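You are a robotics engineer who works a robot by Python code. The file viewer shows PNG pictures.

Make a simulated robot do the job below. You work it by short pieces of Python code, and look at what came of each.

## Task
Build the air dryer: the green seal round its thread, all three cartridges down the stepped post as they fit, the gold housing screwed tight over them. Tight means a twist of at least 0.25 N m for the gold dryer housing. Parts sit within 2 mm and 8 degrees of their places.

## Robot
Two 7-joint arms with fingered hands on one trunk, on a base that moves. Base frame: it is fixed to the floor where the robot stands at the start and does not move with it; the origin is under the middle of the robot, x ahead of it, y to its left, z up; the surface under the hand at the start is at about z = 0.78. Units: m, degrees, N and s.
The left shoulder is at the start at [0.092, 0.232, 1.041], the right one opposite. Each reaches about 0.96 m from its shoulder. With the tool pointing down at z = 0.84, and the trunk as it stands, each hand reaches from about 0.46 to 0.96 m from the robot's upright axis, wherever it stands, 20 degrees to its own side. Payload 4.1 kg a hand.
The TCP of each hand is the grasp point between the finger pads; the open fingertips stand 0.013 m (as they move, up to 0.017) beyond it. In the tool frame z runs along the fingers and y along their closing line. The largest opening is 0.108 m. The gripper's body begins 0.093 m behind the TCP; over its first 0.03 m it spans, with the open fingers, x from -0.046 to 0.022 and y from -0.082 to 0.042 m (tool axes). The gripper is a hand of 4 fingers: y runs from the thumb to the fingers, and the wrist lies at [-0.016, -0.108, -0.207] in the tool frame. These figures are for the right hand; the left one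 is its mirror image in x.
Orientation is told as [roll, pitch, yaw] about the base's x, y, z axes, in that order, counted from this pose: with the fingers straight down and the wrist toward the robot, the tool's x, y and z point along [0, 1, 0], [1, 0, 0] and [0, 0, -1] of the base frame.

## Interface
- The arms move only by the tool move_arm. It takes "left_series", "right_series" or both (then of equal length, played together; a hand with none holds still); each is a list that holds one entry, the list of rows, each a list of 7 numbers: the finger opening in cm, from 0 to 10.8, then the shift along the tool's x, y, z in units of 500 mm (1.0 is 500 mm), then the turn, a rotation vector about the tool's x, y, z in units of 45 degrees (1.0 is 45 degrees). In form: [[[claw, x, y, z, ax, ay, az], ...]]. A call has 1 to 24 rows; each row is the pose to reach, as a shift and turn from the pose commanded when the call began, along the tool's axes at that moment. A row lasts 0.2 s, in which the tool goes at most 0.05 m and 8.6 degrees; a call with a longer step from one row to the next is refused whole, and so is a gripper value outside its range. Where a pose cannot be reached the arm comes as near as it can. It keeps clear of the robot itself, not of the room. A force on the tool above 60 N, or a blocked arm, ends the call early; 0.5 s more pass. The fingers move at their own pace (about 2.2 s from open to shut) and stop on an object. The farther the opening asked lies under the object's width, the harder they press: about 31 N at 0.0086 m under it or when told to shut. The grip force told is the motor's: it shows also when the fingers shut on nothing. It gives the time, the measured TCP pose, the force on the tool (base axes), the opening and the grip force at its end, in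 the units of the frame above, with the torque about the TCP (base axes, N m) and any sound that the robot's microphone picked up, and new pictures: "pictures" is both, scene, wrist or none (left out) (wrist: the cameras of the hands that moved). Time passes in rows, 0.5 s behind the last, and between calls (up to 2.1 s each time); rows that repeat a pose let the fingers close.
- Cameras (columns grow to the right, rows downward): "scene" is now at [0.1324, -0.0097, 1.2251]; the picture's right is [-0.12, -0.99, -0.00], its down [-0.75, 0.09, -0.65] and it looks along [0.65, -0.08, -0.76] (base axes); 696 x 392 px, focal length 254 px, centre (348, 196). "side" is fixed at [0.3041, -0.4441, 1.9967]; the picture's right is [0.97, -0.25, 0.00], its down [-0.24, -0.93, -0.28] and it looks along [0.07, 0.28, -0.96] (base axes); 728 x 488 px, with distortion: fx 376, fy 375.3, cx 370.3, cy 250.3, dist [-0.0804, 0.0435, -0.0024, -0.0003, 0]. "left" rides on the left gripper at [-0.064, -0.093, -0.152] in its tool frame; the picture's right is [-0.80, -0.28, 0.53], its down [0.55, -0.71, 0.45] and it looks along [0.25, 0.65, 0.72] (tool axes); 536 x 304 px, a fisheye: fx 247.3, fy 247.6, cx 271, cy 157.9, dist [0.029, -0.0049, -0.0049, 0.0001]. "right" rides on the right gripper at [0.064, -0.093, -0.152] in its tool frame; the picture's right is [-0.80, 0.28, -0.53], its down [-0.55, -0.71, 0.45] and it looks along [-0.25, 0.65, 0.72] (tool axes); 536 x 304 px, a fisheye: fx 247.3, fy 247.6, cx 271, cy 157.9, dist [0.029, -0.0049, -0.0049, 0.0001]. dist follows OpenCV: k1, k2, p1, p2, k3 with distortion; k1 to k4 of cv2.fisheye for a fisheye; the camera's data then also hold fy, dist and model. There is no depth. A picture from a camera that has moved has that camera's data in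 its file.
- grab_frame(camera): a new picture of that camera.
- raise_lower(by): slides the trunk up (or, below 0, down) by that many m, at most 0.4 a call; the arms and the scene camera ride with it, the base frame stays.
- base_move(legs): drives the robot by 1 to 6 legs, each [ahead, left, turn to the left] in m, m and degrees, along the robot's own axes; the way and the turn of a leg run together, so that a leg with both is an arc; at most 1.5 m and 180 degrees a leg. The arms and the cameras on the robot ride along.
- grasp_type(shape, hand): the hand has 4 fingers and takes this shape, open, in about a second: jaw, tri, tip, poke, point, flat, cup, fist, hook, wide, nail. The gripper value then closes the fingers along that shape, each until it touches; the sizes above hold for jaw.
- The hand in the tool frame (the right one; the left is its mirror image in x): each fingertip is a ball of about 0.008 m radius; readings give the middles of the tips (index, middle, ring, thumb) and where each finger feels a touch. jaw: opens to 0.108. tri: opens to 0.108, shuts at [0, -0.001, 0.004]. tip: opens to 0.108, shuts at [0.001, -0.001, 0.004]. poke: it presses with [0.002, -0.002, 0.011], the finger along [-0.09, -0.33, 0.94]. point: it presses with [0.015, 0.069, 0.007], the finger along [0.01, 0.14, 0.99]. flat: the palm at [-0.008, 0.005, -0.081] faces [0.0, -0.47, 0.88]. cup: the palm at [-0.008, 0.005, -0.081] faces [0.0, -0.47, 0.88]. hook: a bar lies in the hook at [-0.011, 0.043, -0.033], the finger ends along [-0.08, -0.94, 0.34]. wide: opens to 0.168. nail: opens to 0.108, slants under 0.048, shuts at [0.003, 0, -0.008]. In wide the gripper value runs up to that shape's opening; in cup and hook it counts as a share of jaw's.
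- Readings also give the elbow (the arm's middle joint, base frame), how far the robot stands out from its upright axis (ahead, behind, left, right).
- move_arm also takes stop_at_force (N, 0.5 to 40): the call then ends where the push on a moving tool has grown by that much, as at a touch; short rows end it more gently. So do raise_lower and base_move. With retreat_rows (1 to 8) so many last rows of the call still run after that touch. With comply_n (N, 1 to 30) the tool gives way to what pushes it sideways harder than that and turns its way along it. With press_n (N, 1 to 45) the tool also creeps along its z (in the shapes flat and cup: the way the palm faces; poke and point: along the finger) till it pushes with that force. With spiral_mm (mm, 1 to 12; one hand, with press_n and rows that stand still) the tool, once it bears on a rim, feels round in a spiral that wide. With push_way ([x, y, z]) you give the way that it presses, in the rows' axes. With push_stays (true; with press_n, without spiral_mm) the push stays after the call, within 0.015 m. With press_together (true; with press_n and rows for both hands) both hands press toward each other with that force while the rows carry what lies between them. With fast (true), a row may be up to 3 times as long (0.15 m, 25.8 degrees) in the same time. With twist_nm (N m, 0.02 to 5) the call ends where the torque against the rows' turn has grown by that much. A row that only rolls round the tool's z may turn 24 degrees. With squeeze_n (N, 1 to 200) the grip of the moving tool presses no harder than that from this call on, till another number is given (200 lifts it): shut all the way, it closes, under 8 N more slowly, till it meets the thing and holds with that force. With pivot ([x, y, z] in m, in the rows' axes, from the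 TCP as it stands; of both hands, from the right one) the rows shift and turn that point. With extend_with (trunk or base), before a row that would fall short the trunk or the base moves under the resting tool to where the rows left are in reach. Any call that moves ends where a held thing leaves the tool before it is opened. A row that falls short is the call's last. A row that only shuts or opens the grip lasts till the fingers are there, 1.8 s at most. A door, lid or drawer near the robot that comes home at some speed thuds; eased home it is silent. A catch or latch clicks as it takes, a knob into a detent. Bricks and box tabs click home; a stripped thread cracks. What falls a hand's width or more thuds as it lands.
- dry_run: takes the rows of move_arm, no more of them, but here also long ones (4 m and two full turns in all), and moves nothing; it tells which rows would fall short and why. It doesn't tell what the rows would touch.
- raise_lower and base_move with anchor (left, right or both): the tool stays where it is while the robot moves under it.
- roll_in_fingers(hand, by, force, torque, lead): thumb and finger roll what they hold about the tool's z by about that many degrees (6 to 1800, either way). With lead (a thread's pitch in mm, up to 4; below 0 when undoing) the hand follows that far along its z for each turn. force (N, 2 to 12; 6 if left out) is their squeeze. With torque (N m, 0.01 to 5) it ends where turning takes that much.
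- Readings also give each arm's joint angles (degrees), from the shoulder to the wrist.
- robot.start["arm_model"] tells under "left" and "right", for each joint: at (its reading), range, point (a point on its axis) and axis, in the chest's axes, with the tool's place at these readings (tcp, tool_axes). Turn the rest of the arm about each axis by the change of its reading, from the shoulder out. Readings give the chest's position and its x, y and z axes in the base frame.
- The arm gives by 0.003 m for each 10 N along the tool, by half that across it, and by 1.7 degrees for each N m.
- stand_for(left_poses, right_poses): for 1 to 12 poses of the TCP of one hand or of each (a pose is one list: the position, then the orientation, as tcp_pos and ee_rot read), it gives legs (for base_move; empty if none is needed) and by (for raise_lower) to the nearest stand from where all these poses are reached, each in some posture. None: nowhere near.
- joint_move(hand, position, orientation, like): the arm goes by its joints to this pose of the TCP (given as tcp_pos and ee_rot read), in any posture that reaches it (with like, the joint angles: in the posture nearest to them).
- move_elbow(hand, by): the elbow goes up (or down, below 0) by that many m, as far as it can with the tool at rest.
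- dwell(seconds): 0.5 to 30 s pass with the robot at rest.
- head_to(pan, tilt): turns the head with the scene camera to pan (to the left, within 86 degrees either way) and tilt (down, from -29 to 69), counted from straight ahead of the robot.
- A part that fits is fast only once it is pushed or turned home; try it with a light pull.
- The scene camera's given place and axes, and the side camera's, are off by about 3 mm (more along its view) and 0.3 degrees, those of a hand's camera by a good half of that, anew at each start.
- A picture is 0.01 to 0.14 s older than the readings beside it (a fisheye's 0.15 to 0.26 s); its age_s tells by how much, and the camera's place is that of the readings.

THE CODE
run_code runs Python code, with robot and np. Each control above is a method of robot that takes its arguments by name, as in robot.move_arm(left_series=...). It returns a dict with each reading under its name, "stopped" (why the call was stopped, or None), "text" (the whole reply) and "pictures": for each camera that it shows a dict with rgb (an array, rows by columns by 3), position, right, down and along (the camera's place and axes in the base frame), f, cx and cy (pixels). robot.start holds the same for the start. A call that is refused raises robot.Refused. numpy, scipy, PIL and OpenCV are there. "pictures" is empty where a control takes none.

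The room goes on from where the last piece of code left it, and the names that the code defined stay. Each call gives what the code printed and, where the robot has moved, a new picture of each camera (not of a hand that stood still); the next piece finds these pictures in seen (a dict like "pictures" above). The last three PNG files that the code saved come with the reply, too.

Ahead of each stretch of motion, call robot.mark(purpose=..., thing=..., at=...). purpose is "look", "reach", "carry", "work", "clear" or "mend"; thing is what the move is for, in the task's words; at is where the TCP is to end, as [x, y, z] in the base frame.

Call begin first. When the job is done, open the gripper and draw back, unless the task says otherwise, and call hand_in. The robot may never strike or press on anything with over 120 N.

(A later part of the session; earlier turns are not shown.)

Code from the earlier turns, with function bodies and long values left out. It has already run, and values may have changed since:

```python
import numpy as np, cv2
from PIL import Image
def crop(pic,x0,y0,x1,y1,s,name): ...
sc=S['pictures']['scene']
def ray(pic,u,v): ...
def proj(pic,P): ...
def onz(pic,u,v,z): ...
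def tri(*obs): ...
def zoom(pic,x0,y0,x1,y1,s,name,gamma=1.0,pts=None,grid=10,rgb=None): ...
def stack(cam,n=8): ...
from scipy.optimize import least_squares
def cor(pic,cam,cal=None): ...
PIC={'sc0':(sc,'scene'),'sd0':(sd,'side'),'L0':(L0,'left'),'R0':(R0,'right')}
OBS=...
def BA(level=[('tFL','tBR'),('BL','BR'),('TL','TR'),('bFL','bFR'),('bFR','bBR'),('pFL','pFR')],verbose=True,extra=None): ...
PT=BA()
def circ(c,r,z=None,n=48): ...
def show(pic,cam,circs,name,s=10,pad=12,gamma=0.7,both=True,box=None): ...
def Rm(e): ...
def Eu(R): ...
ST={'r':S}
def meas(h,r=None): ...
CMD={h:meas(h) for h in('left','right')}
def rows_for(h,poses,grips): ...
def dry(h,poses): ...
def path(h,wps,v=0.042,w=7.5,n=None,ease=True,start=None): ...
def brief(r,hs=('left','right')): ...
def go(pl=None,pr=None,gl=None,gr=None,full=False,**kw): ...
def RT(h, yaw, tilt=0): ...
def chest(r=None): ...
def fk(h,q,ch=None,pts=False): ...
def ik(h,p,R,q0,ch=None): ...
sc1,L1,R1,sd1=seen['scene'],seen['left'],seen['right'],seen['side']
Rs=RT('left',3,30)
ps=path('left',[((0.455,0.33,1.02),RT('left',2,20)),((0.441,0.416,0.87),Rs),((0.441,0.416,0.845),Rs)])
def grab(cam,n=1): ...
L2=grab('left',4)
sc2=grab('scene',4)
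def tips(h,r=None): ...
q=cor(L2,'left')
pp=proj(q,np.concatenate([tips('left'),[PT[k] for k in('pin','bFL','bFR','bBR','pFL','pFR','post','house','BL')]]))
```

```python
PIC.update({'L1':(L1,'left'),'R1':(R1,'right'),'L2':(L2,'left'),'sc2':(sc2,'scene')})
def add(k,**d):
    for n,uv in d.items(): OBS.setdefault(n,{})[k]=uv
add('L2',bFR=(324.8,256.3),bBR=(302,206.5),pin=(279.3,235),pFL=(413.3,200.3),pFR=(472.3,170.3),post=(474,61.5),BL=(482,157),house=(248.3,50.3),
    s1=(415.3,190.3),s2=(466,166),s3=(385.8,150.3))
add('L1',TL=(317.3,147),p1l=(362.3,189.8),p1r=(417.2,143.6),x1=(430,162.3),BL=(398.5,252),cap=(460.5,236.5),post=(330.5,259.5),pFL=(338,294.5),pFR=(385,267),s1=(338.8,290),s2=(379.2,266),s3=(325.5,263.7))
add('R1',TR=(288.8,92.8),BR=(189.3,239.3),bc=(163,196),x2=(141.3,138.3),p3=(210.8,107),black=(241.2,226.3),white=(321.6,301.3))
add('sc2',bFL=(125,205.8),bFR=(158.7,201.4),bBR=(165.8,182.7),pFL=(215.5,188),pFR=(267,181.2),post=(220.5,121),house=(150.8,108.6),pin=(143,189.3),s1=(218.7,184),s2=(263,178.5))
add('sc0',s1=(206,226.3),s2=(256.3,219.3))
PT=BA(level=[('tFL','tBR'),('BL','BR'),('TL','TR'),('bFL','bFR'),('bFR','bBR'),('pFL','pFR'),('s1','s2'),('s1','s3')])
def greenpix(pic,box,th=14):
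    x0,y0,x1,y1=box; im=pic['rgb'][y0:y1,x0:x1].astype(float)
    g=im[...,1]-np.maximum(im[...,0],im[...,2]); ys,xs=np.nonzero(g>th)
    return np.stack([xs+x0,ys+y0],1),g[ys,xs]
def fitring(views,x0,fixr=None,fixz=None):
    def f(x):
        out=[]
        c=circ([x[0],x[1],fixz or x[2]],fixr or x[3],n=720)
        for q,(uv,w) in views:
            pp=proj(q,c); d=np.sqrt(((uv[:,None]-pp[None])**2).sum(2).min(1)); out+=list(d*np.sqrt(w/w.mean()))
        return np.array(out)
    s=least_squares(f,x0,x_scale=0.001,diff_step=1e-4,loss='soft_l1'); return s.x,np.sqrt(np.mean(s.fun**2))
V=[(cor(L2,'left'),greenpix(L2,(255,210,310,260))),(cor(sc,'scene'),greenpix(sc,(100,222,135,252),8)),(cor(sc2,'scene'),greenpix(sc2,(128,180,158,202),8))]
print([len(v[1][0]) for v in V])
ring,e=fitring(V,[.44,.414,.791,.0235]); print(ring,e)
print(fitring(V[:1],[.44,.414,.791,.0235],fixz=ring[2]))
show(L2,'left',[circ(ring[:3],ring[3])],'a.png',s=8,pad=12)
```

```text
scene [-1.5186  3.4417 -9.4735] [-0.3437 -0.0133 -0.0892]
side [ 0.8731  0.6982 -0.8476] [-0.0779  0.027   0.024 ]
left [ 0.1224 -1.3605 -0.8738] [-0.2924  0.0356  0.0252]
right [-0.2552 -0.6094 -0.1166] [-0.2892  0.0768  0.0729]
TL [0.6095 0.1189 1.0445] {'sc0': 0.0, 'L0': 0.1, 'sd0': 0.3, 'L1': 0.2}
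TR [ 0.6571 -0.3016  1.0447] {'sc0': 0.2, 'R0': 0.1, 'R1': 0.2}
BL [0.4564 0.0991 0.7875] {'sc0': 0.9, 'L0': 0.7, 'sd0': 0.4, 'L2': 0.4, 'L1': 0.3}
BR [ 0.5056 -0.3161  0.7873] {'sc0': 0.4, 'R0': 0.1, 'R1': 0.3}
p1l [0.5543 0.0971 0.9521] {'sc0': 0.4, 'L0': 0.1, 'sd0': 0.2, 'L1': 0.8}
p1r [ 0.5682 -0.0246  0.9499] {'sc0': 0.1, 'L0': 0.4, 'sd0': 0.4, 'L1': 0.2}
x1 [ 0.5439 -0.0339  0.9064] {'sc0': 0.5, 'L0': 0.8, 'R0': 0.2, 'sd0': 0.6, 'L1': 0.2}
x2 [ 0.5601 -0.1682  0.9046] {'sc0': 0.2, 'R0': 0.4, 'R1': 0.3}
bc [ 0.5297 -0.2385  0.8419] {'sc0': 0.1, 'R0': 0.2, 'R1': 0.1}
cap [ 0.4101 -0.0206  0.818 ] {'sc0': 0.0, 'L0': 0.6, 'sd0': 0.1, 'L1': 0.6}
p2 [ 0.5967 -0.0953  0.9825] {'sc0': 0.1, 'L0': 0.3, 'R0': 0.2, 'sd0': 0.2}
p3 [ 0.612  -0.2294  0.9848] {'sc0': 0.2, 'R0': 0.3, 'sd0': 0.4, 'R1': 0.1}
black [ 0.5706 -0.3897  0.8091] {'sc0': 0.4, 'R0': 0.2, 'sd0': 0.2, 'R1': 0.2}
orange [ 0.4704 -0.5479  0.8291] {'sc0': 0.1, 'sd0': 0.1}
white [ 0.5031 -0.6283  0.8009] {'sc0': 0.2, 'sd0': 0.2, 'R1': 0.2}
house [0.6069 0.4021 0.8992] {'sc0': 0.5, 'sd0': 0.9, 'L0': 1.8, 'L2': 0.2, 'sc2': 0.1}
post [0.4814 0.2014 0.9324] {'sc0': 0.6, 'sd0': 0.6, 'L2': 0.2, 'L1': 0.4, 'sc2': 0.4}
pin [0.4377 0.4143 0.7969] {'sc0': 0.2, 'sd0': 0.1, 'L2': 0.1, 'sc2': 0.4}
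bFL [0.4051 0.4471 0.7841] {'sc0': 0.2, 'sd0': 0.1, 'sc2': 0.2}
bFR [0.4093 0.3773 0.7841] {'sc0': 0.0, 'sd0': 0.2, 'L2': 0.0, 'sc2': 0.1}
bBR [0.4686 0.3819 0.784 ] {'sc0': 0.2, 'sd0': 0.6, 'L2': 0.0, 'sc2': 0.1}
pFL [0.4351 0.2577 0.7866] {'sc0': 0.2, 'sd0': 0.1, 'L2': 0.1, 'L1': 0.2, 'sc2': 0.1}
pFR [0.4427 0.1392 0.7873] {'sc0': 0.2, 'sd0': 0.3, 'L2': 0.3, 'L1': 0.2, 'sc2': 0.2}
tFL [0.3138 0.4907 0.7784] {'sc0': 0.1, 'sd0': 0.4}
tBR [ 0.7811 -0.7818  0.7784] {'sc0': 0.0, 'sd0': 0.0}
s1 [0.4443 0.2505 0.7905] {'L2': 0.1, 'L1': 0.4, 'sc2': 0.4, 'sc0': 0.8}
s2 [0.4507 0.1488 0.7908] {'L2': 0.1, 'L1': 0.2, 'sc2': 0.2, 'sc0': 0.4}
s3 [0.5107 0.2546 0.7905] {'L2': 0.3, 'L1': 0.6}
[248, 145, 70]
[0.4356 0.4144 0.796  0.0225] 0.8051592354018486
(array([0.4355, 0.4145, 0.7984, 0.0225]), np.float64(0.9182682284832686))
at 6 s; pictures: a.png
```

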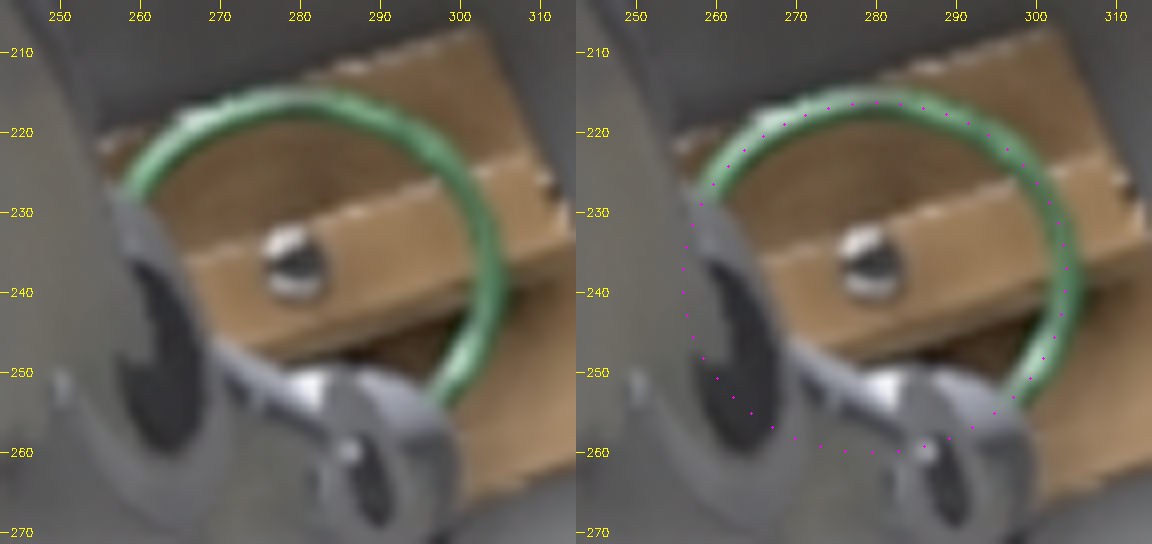

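```python
MID=np.array([0.0017,0,0.0037])
tgt=np.array([0.4368,0.4144,0.7958])-Rs@MID
robot.mark(purpose='reach',thing='green seal',at=list(map(float,tgt)))
ps=path('left',[(tgt,Rs)],v=0.016)
r=go(pl=ps,gl=list(np.linspace(6.7,6.0,len(ps))),squeeze_n=6)
print(tips('left'),r['left_fingertips'])
L3=grab('left',3); sc3=grab('scene',3)
T=tips('left')[[0,3]]
a=show(L3,'left',[circ(ring[:3],ring[3]),T],'a.png',s=7,pad=25)
b=show(sc3,'scene',[circ(ring[:3],ring[3]),T],'b.png',s=10,pad=18)
```

```text
t 7.8 stopped: None
  left [0.4367, 0.4158, 0.8008] [-30.2, -0.2, 3.0] F [0.8, 0.1, 0.3] M [-0.02, 0.02, 0.0] w 0.0611 gf 0.1
[[0.4744 0.4157 0.797 ]
 [0.4308 0.4496 0.8396]
 [0.4255 0.469  0.8389]
 [0.3986 0.4155 0.7959]] [[0.0002, 0.0376, 0.0044], [0.0099, -0.004, -0.0507], [0.0272, -0.0083, -0.06], [0.0039, -0.0381, 0.0033]]
at 8 s; pictures: scene, left, side, a.png, b.png
```

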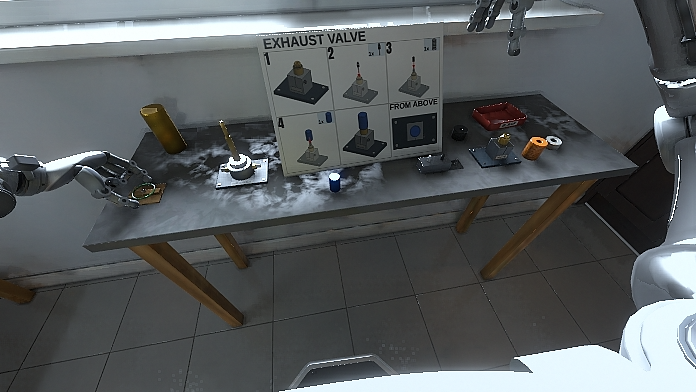

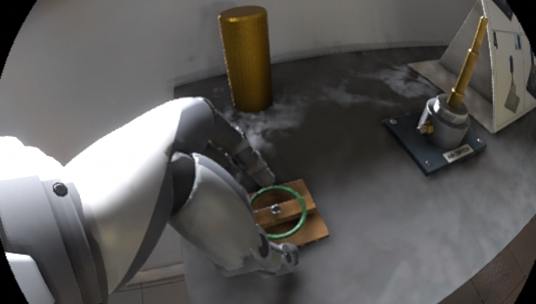

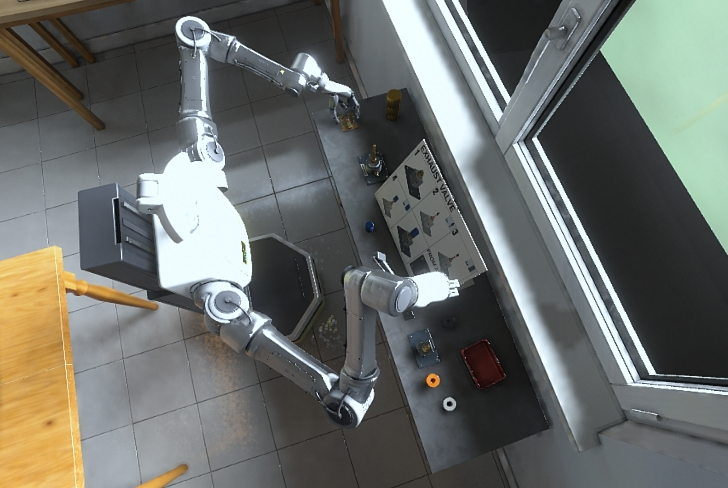

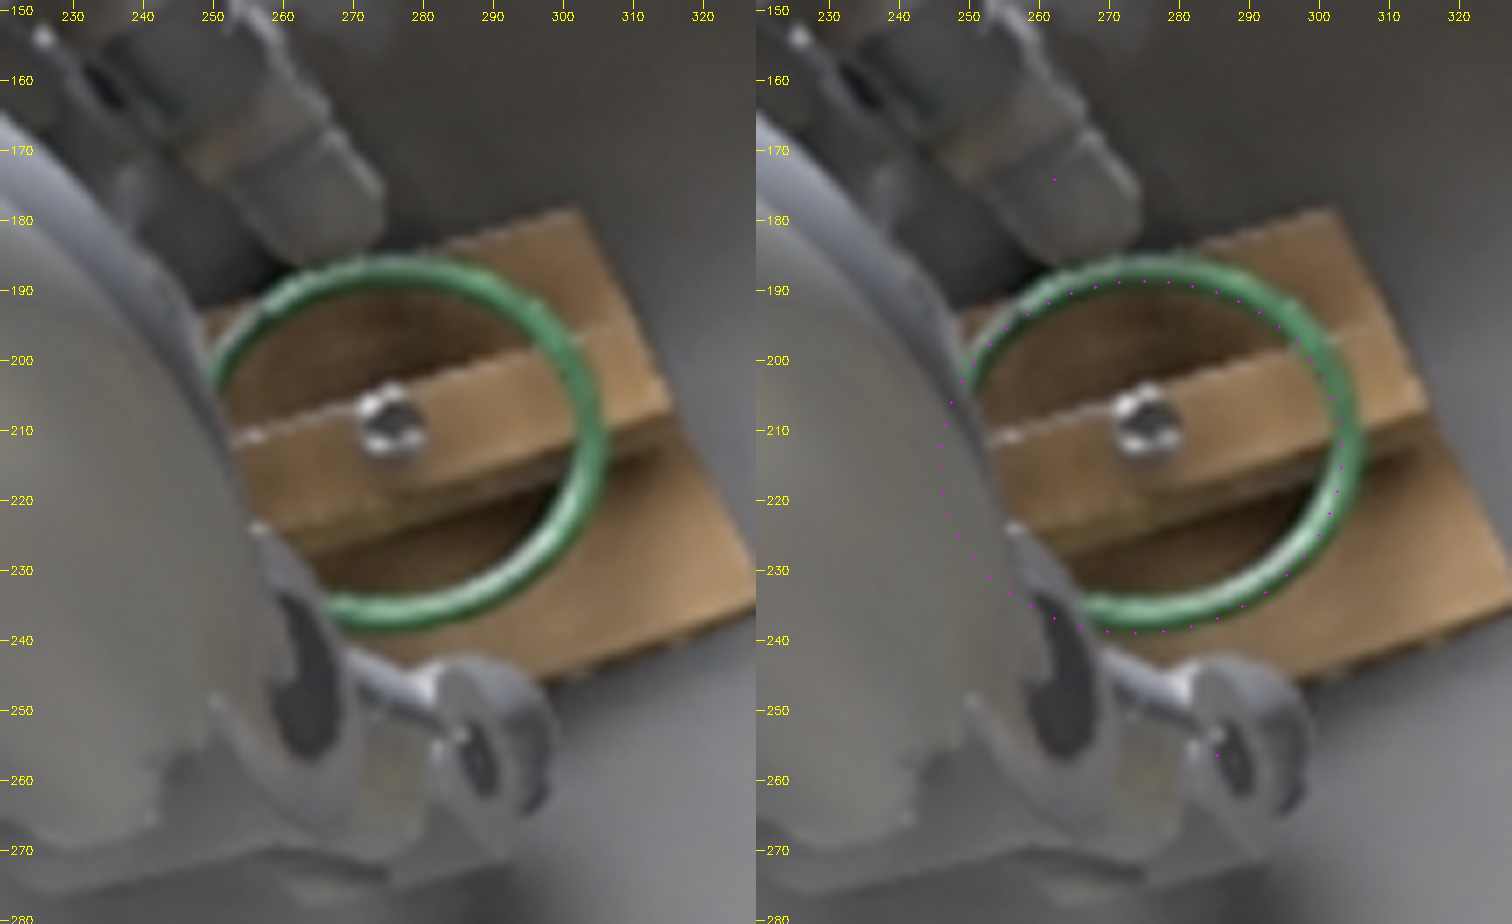

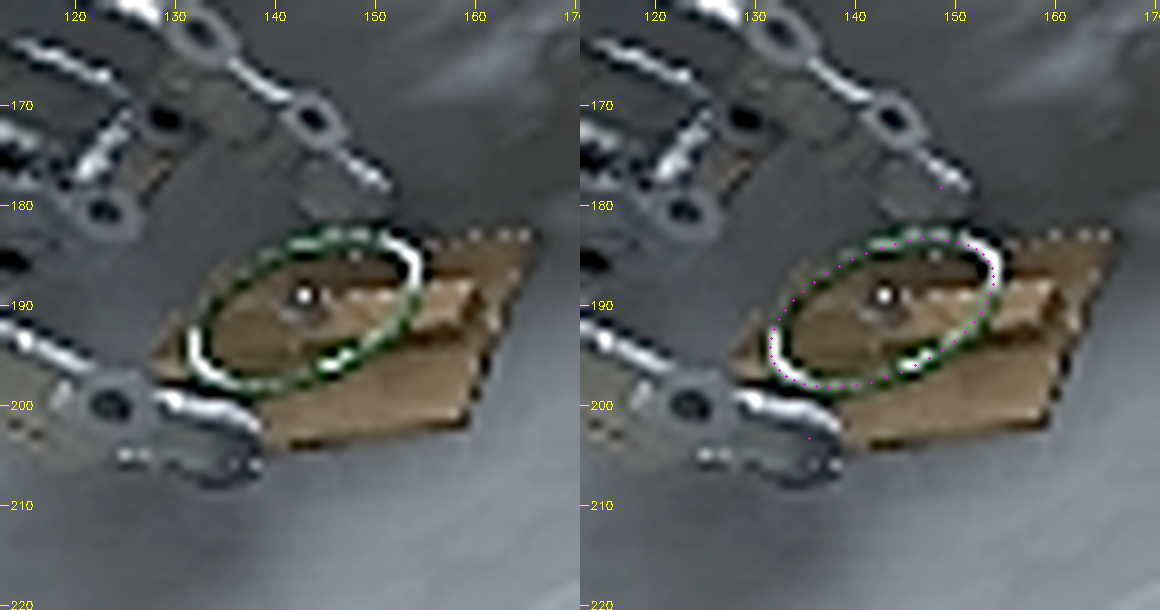

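```python
V=[(cor(L3,'left'),greenpix(L3,(245,180,312,245))),(cor(L2,'left'),greenpix(L2,(255,210,310,260))),(cor(sc,'scene'),greenpix(sc,(100,222,135,252),8)),(cor(sc2,'scene'),greenpix(sc2,(128,180,158,202),8)),(cor(sc3,'scene'),greenpix(sc3,(128,180,158,202),8))]
print(fitring(V,ring)); print(fitring([V[0],V[4]],ring)); print(fitring([V[0],V[1]],ring)); print(fitring([V[0]],ring,fixz=.795))
zoom(L3,375,5,505,185,6,'a.png',0.7,pts=proj(cor(L3,'left'),[PT[k] for k in('pFL','pFR','post','s1','s2','s3','BL')]))
zoom(L3,205,0,345,260,4,'b.png',0.7,pts=proj(cor(L3,'left'),[PT[k] for k in('house','bFR','bBR','pin')]))
```

```text
(array([0.4362, 0.4133, 0.7968, 0.022 ]), np.float64(1.0640414206375843))
(array([0.4371, 0.4129, 0.7958, 0.0222]), np.float64(1.0423463801801844))
(array([0.4318, 0.4143, 0.8056, 0.0211]), np.float64(1.0884830862827655))
(array([0.4376, 0.4128, 0.797 , 0.0223]), np.float64(1.0812476461725993))
at 8 s; pictures: a.png, b.png
```

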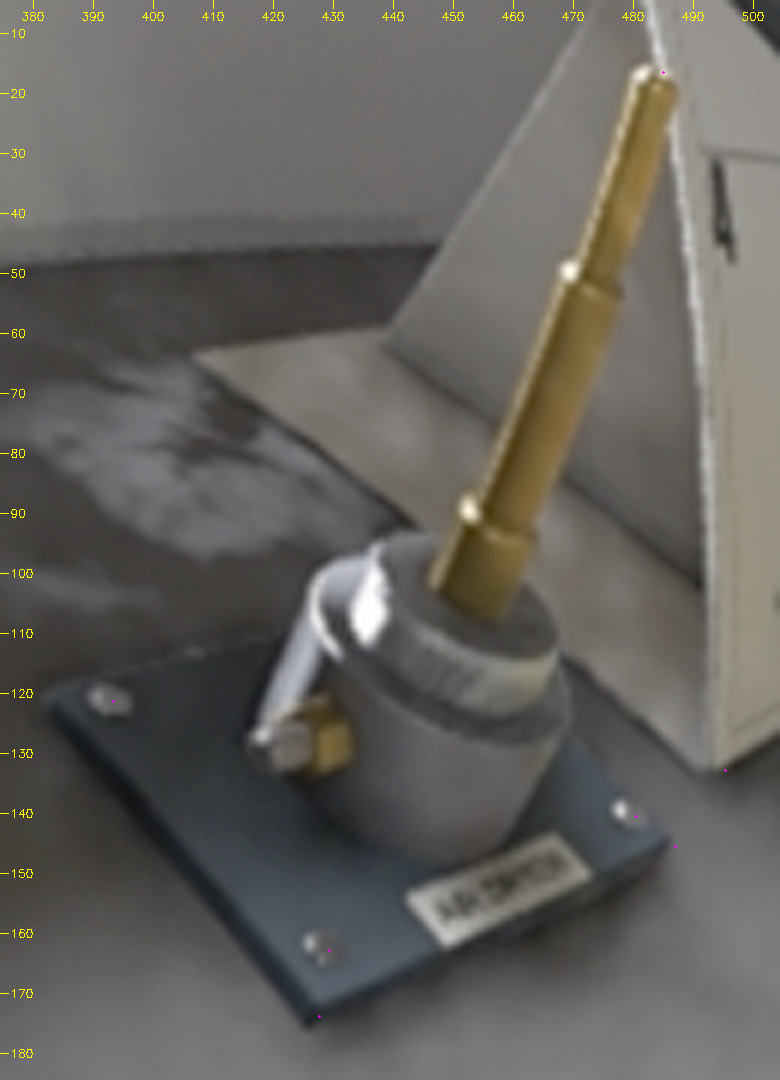

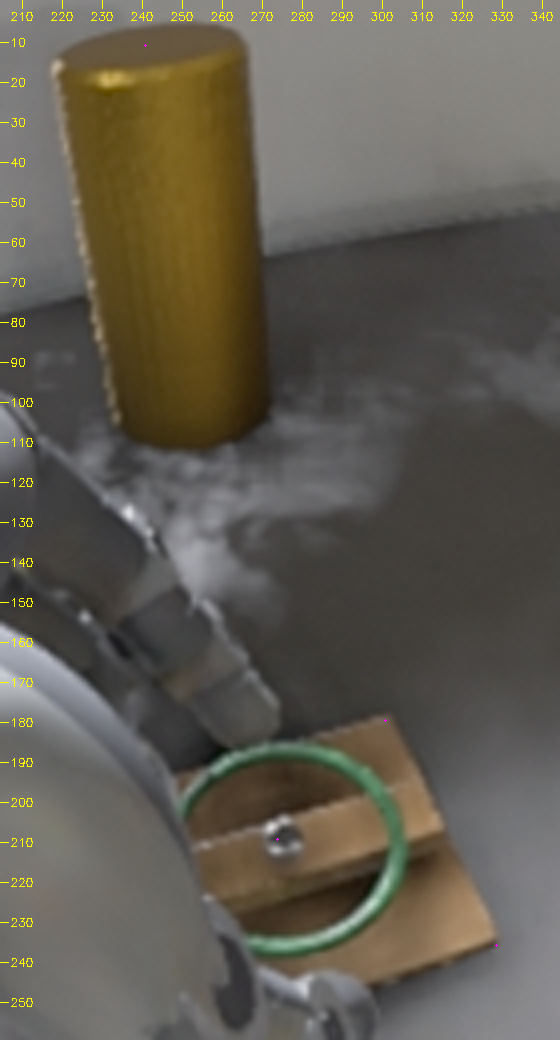

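```python
p=CMD['left'][0]+[0.0006,-0.0024,-0.001]
robot.mark(purpose='reach',thing='green seal',at=list(map(float,p)))
r=go(pl=[(p,Rs)]*4,gl=[5.7,5.4,3.0,3.0],squeeze_n=5,full=True)
L4=grab('left',2); sc4=grab('scene',2)
T=tips('left')[[0,3]]; print(T)
ring=np.array([0.4371,0.4129,0.7958,0.0222])
a=show(L4,'left',[circ(ring[:3],ring[3]),T],'a.png',s=7,pad=25)
```

```text
time: 9.9
left_tcp_pos: [0.4368, 0.415, 0.7987]
left_ee_rot: [-30.2, -0.2, 3.0]
left_force: [0.2, -0.7, 2.2]
left_mean force: [0.13, -0.07, 0.98]
left_moment: [-0.01, -0.03, -0.01]
left_width: 0.0435
left_finger_force: 4.9
left_shape: tip
left_fingertips: [[-0.0004, 0.0274, 0.0037], [0.0096, -0.0037, -0.0584], [0.0267, -0.0067, -0.0673], [0.0025, -0.0322, 0.0025]]
left_touch: [[0.0015, 0.022, 0.0061], -, -, [0.0025, -0.0267, 0.0049]]
left_joint angles: [26.1, 100.8, -43.3, 122.2, 85.6, -22.4, 50.0]
left_elbow: [0.0084, 0.6164, 1.086]
right_tcp_pos: [0.4762, -0.3137, 1.071]
right_ee_rot: [0.0, 0.1, 0.1]
right_force: [0.5, -0.6, -0.7]
right_mean force: [-0.03, 0.27, -0.05]
right_moment: [0.0, 0.03, 0.0]
right_width: 0.1079
right_finger_force: 0.0
right_shape: jaw
right_fingertips: [[0.0092, 0.0607, 0.0038], [-0.0101, 0.0619, 0.0038], [-0.028, 0.0621, 0.0002], [-0.0068, -0.0619, 0.0023]]
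right_joint angles: [65.3, 64.3, -16.5, 119.0, 73.2, -111.9, 53.4]
right_elbow: [0.2246, -0.5245, 1.0313]
left joints allow a turn about the tool's z of: [0.0, -140.0]
trunk travel left (down, up): [-0.525, 0.415]
robot x, y, heading: [-0.1191, 0.002, 0.2]
stands out: [0.678, 0.289, 0.692, 0.606]
chest position: [-0.1167, 0.001, 1.018]
chest axes: [[1.0, 0.0019, -0.0031], [-0.0019, 1.0, -0.0005], [0.0031, 0.0005, 1.0]]
head pan, tilt: [-6.6, 49.1]
[[0.4643 0.4142 0.7958]
 [0.4046 0.4142 0.7952]]
at 10 s; pictures: scene, left, side, a.png
```

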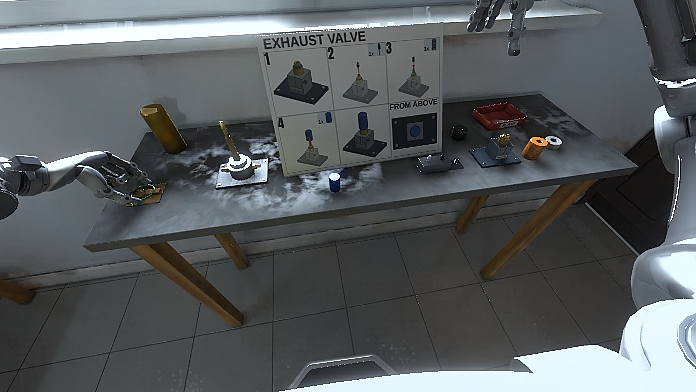

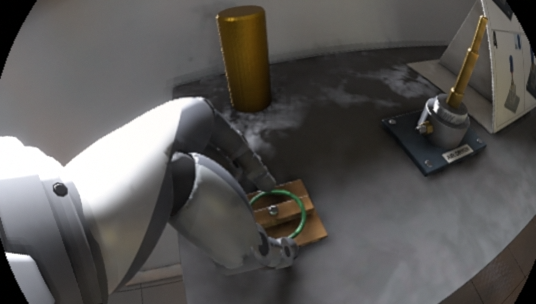

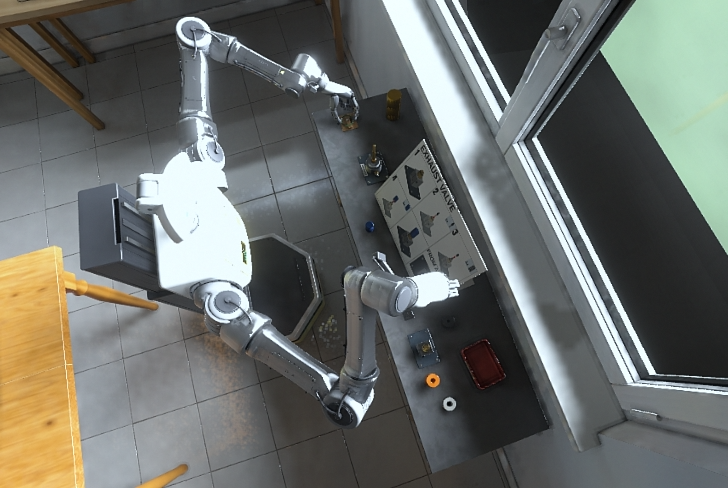

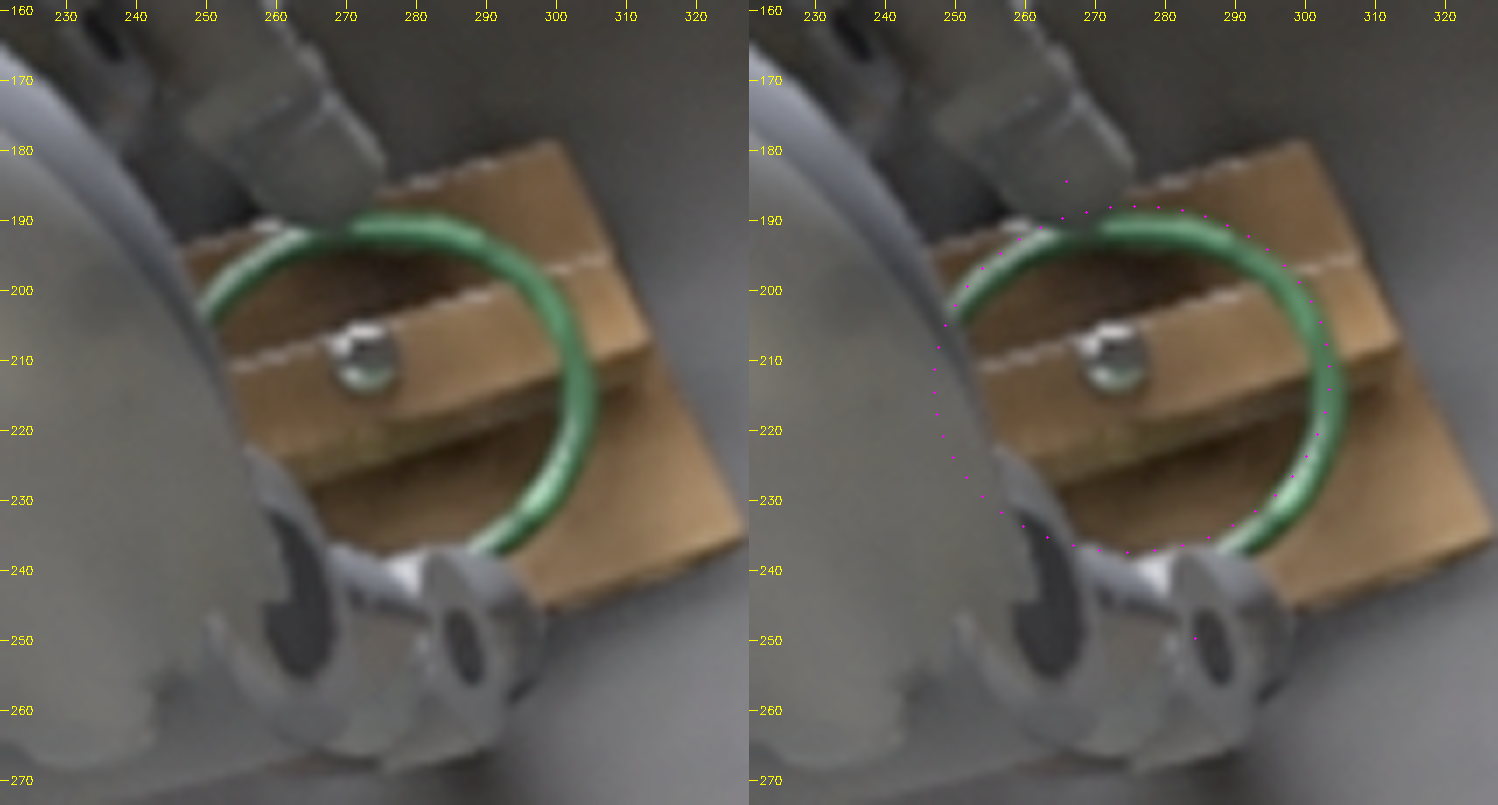

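```python
RC=np.array([0.002,-0.0023,0.0055])
post=PT['post'].copy()
above=np.array([post[0],post[1],0.950])-Rs@RC
robot.mark(purpose='carry',thing='green seal',at=list(map(float,above)))
p=CMD['left'][0]
r=go(pl=path('left',[(p+[0,0,0.025],Rs)],v=0.01))
print(r.get('left_touch'),r['left_fingertips'])
t=r.get('left_touch')
ok=r['left_width']>0.04 and r['stopped'] is None and abs(t[0][2]-0.0061)<0.001
if ok:
    ps=path('left',[(p+[0.006,-0.02,0.10],Rs),(above+[-0.012,0.075,0.008],Rs),(above,Rs)],v=0.033)
    r=go(pl=ps); print(r.get('left_touch'),r['left_fingertips'])
```

```text
t 11.1 stopped: None
  left [0.4364, 0.4141, 0.8243] [-30.2, -0.2, 3.0] F [0.0, 0.3, 0.1] M [0.01, -0.04, 0.01] w 0.0394 gf 5.1
[[0.0037, 0.0242, 0.0112], None, None, [0.0032, -0.0214, 0.0042]] [[-0.0001, 0.0238, 0.0035], [0.0091, -0.0036, -0.0604], [0.0267, -0.0048, -0.0691], [0.0021, -0.0284, 0.0032]]
at 11 s; pictures: scene, left, side
```

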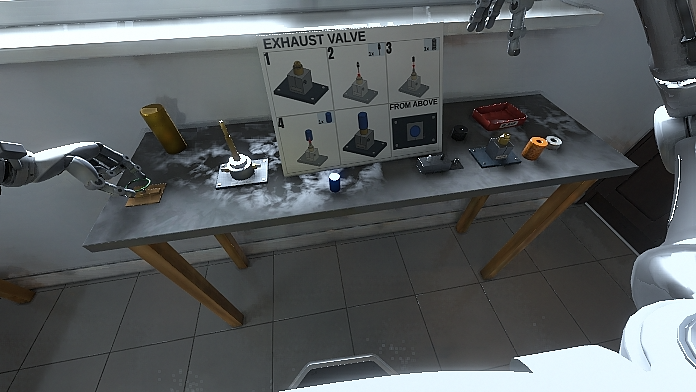

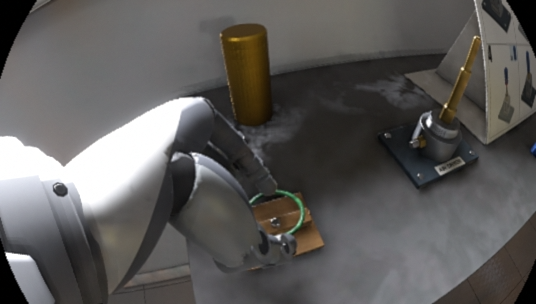

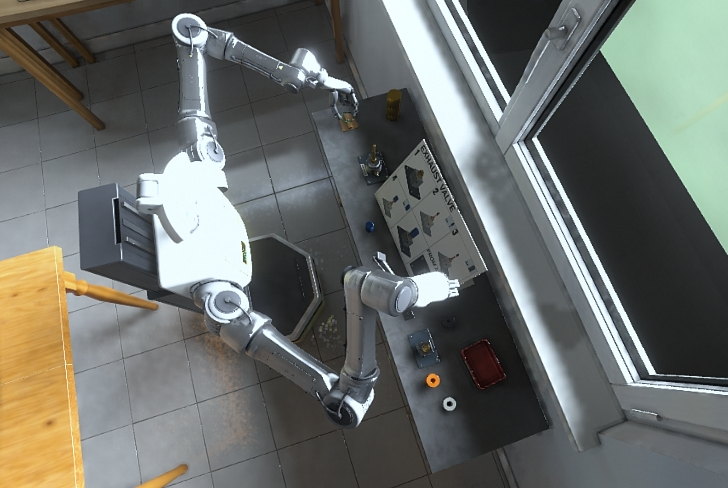

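```python
L5=grab('left',3); sc5=grab('scene',3)
p,R=meas('left'); TT=[p+R@np.array(x) for x in r['left_touch'] if x is not None]
print(TT,tips('left'))
a=show(L5,'left',[np.array(TT),tips('left')[[0,3]]],'a.png',s=8,pad=30)
a=show(sc5,'scene',[np.array(TT),tips('left')[[0,3]]],'b.png',s=12,pad=20)
```

```text
[array([0.4607, 0.4129, 0.8128]), array([0.415 , 0.4136, 0.819 ])] [[0.4603 0.4135 0.8214]
 [0.4306 0.4521 0.8719]
 [0.4284 0.4716 0.8706]
 [0.408  0.4128 0.8204]]
at 11 s; pictures: a.png, b.png
```

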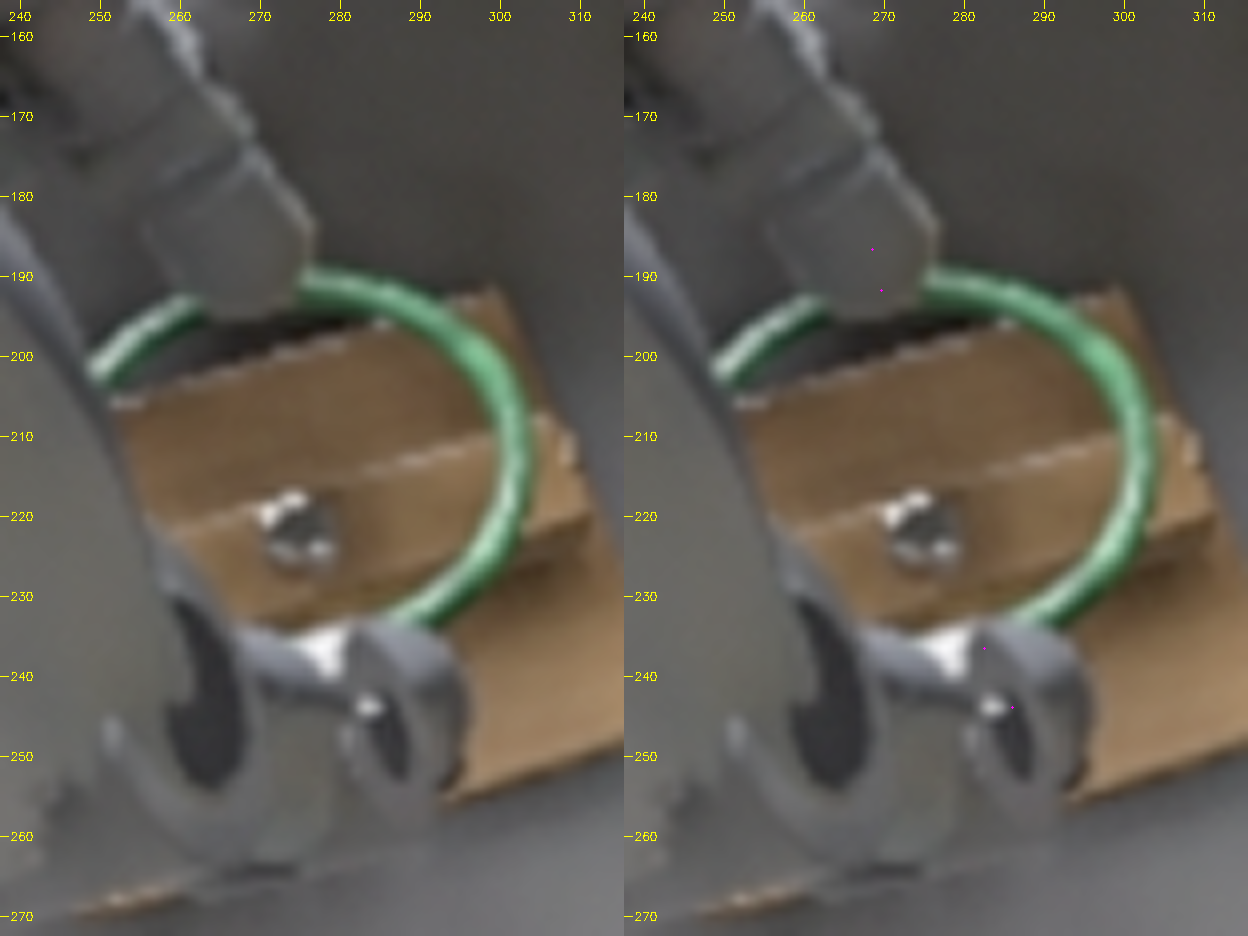

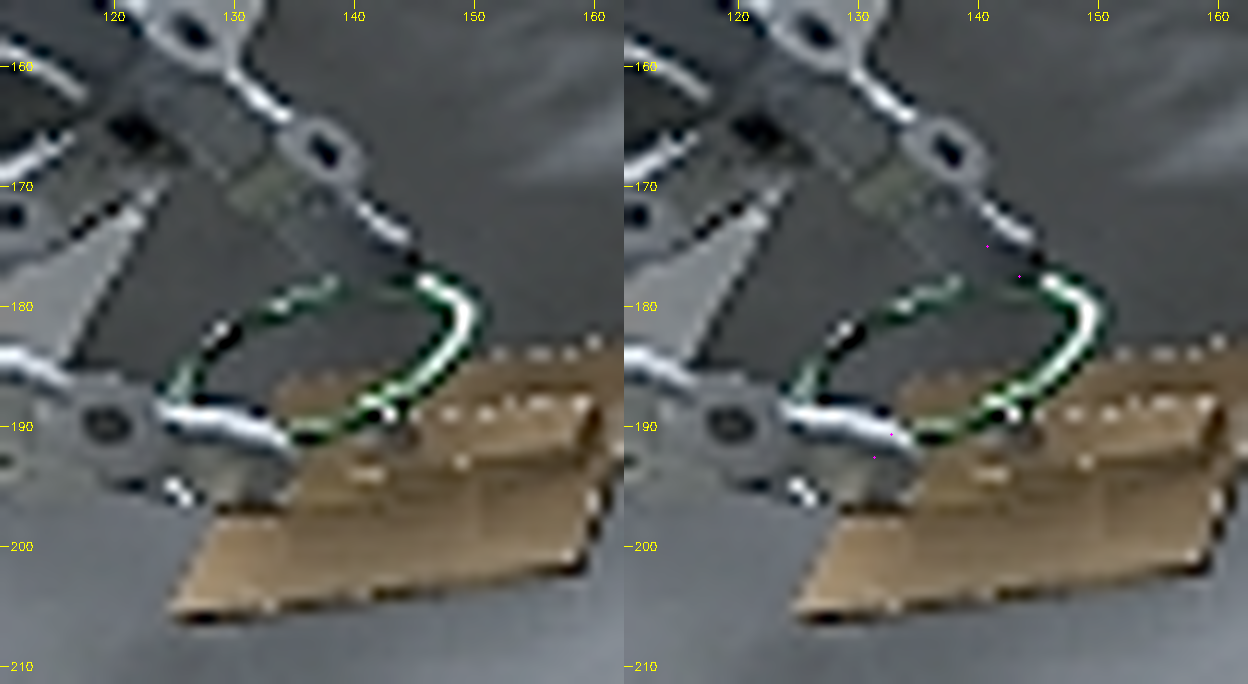

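```python
r=robot.dwell(seconds=1.0); ST['r']=r
print(r['time'],r.get('left_touch'),r['left_fingertips'],r['left_width'],r['left_finger_force'],r['left_tcp_pos'])
L6=grab('left',3)
a=zoom(L5,240,165,315,260,7,None,0.7);b=zoom(L6,240,165,315,260,7,None,0.7)
Image.fromarray(np.concatenate([a,b],1)).save('a.png')
```

```text
12.1 [[0.0039, 0.0249, 0.0109], None, None, [0.0027, -0.0218, 0.0049]] [[-0.0001, 0.0238, 0.0035], [0.0091, -0.0036, -0.0604], [0.0267, -0.0048, -0.0691], [0.0021, -0.0284, 0.0032]] 0.0394 5.1 [0.4364, 0.4144, 0.8241]
at 12 s; pictures: scene, side, a.png
```

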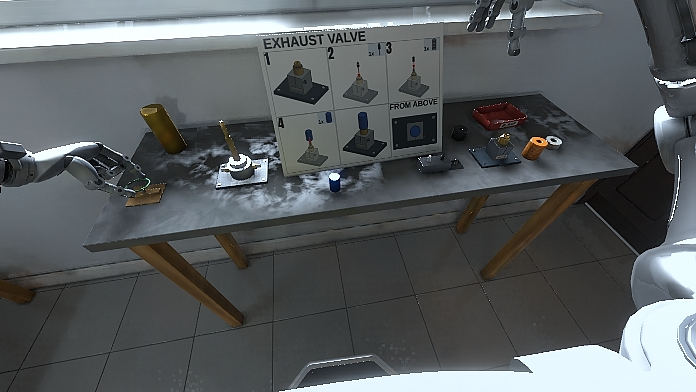

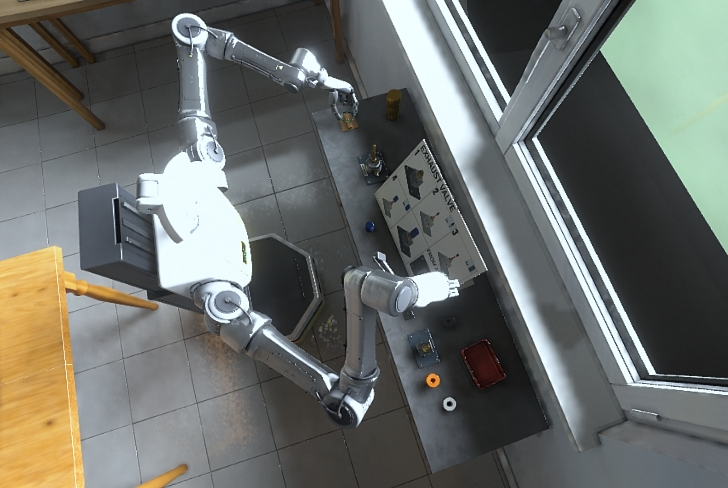

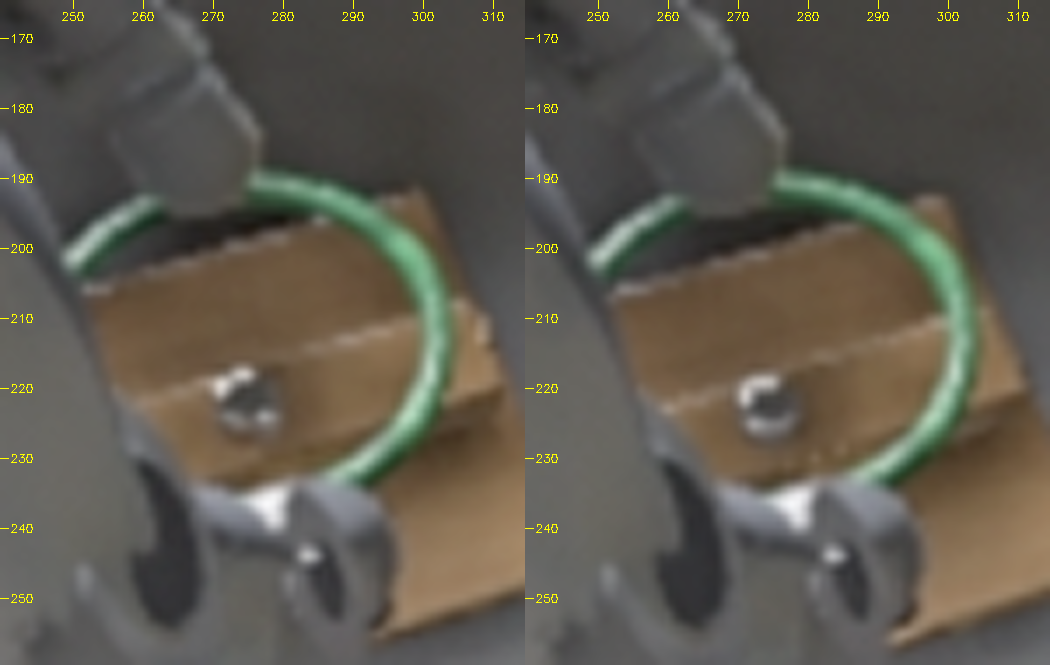

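```python
def circ3(c,n,r,N=48):
    n=np.array(n,float)/np.linalg.norm(n); a=np.cross(n,[0,1.,0]); a/=np.linalg.norm(a); b=np.cross(n,a)
    t=np.linspace(0,2*np.pi,N,endpoint=False)
    return np.array(c)+r*(np.outer(np.cos(t),a)+np.outer(np.sin(t),b))
def fitring3(views,x0,r=0.0222,touch=None):
    def f(x):
        out=[]; c=circ3(x[:3],[x[3],x[4],1],r,720)
        for q,(uv,w) in views:
            pp=proj(q,c); d=np.sqrt(((uv[:,None]-pp[None])**2).sum(2).min(1)); out+=list(d*np.sqrt(w/w.mean())/2)
        if touch is not None:
            for t in touch: out.append((np.linalg.norm(c-t,axis=1).min()-0.001)/0.0004)
        return np.array(out)
    s=least_squares(f,x0,x_scale=[.001,.001,.001,.05,.05],loss='soft_l1'); return s.x,np.sqrt(np.mean(s.fun**2))
V=[(cor(L5,'left'),greenpix(L5,(245,180,312,245))),(cor(sc5,'scene'),greenpix(sc5,(120,172,155,196),8))]
x,e=fitring3(V,[.438,.413,.816,.13,0.01]); print(x,e)
x,e=fitring3(V,[.438,.413,.816,.13,0.01],touch=TT); print(x,e)
p,R=meas('left'); RC=R.T@(x[:3]-p); RN=R.T@np.array([x[3],x[4],1]); RN/=np.linalg.norm(RN); print(RC,RN)
show(L5,'left',[circ3(x[:3],[x[3],x[4],1],.0222)],'c.png',s=7,both=False)
def dryer(p,zb=.831,zf=.820,rb=.020,rf=.027,z1=.8465,z2=.8965,z3=.9324):
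    return [circ(p,.0045,z3,16),circ(p,.006,z2,16),circ(p,.0075,z1,20),circ(p,.0075,zb,20),circ(p,rb,zb),circ(p,rb,zf),circ(p,rf,zf),circ(p,rf,.787)]
show(L2,'left',dryer(post),'a.png',s=8,pad=8); show(L5,'left',dryer(post),'b.png',s=8,pad=8)
```

```text
[ 0.4382  0.4141  0.816   0.1086 -0.0235] 0.5690698406090654
[ 0.4381  0.4141  0.8162  0.1121 -0.0253] 0.567741491380518
[0.0037 0.0017 0.007 ] [-0.5264  0.1117 -0.8429]
at 12 s; pictures: c.png, a.png, b.png
```

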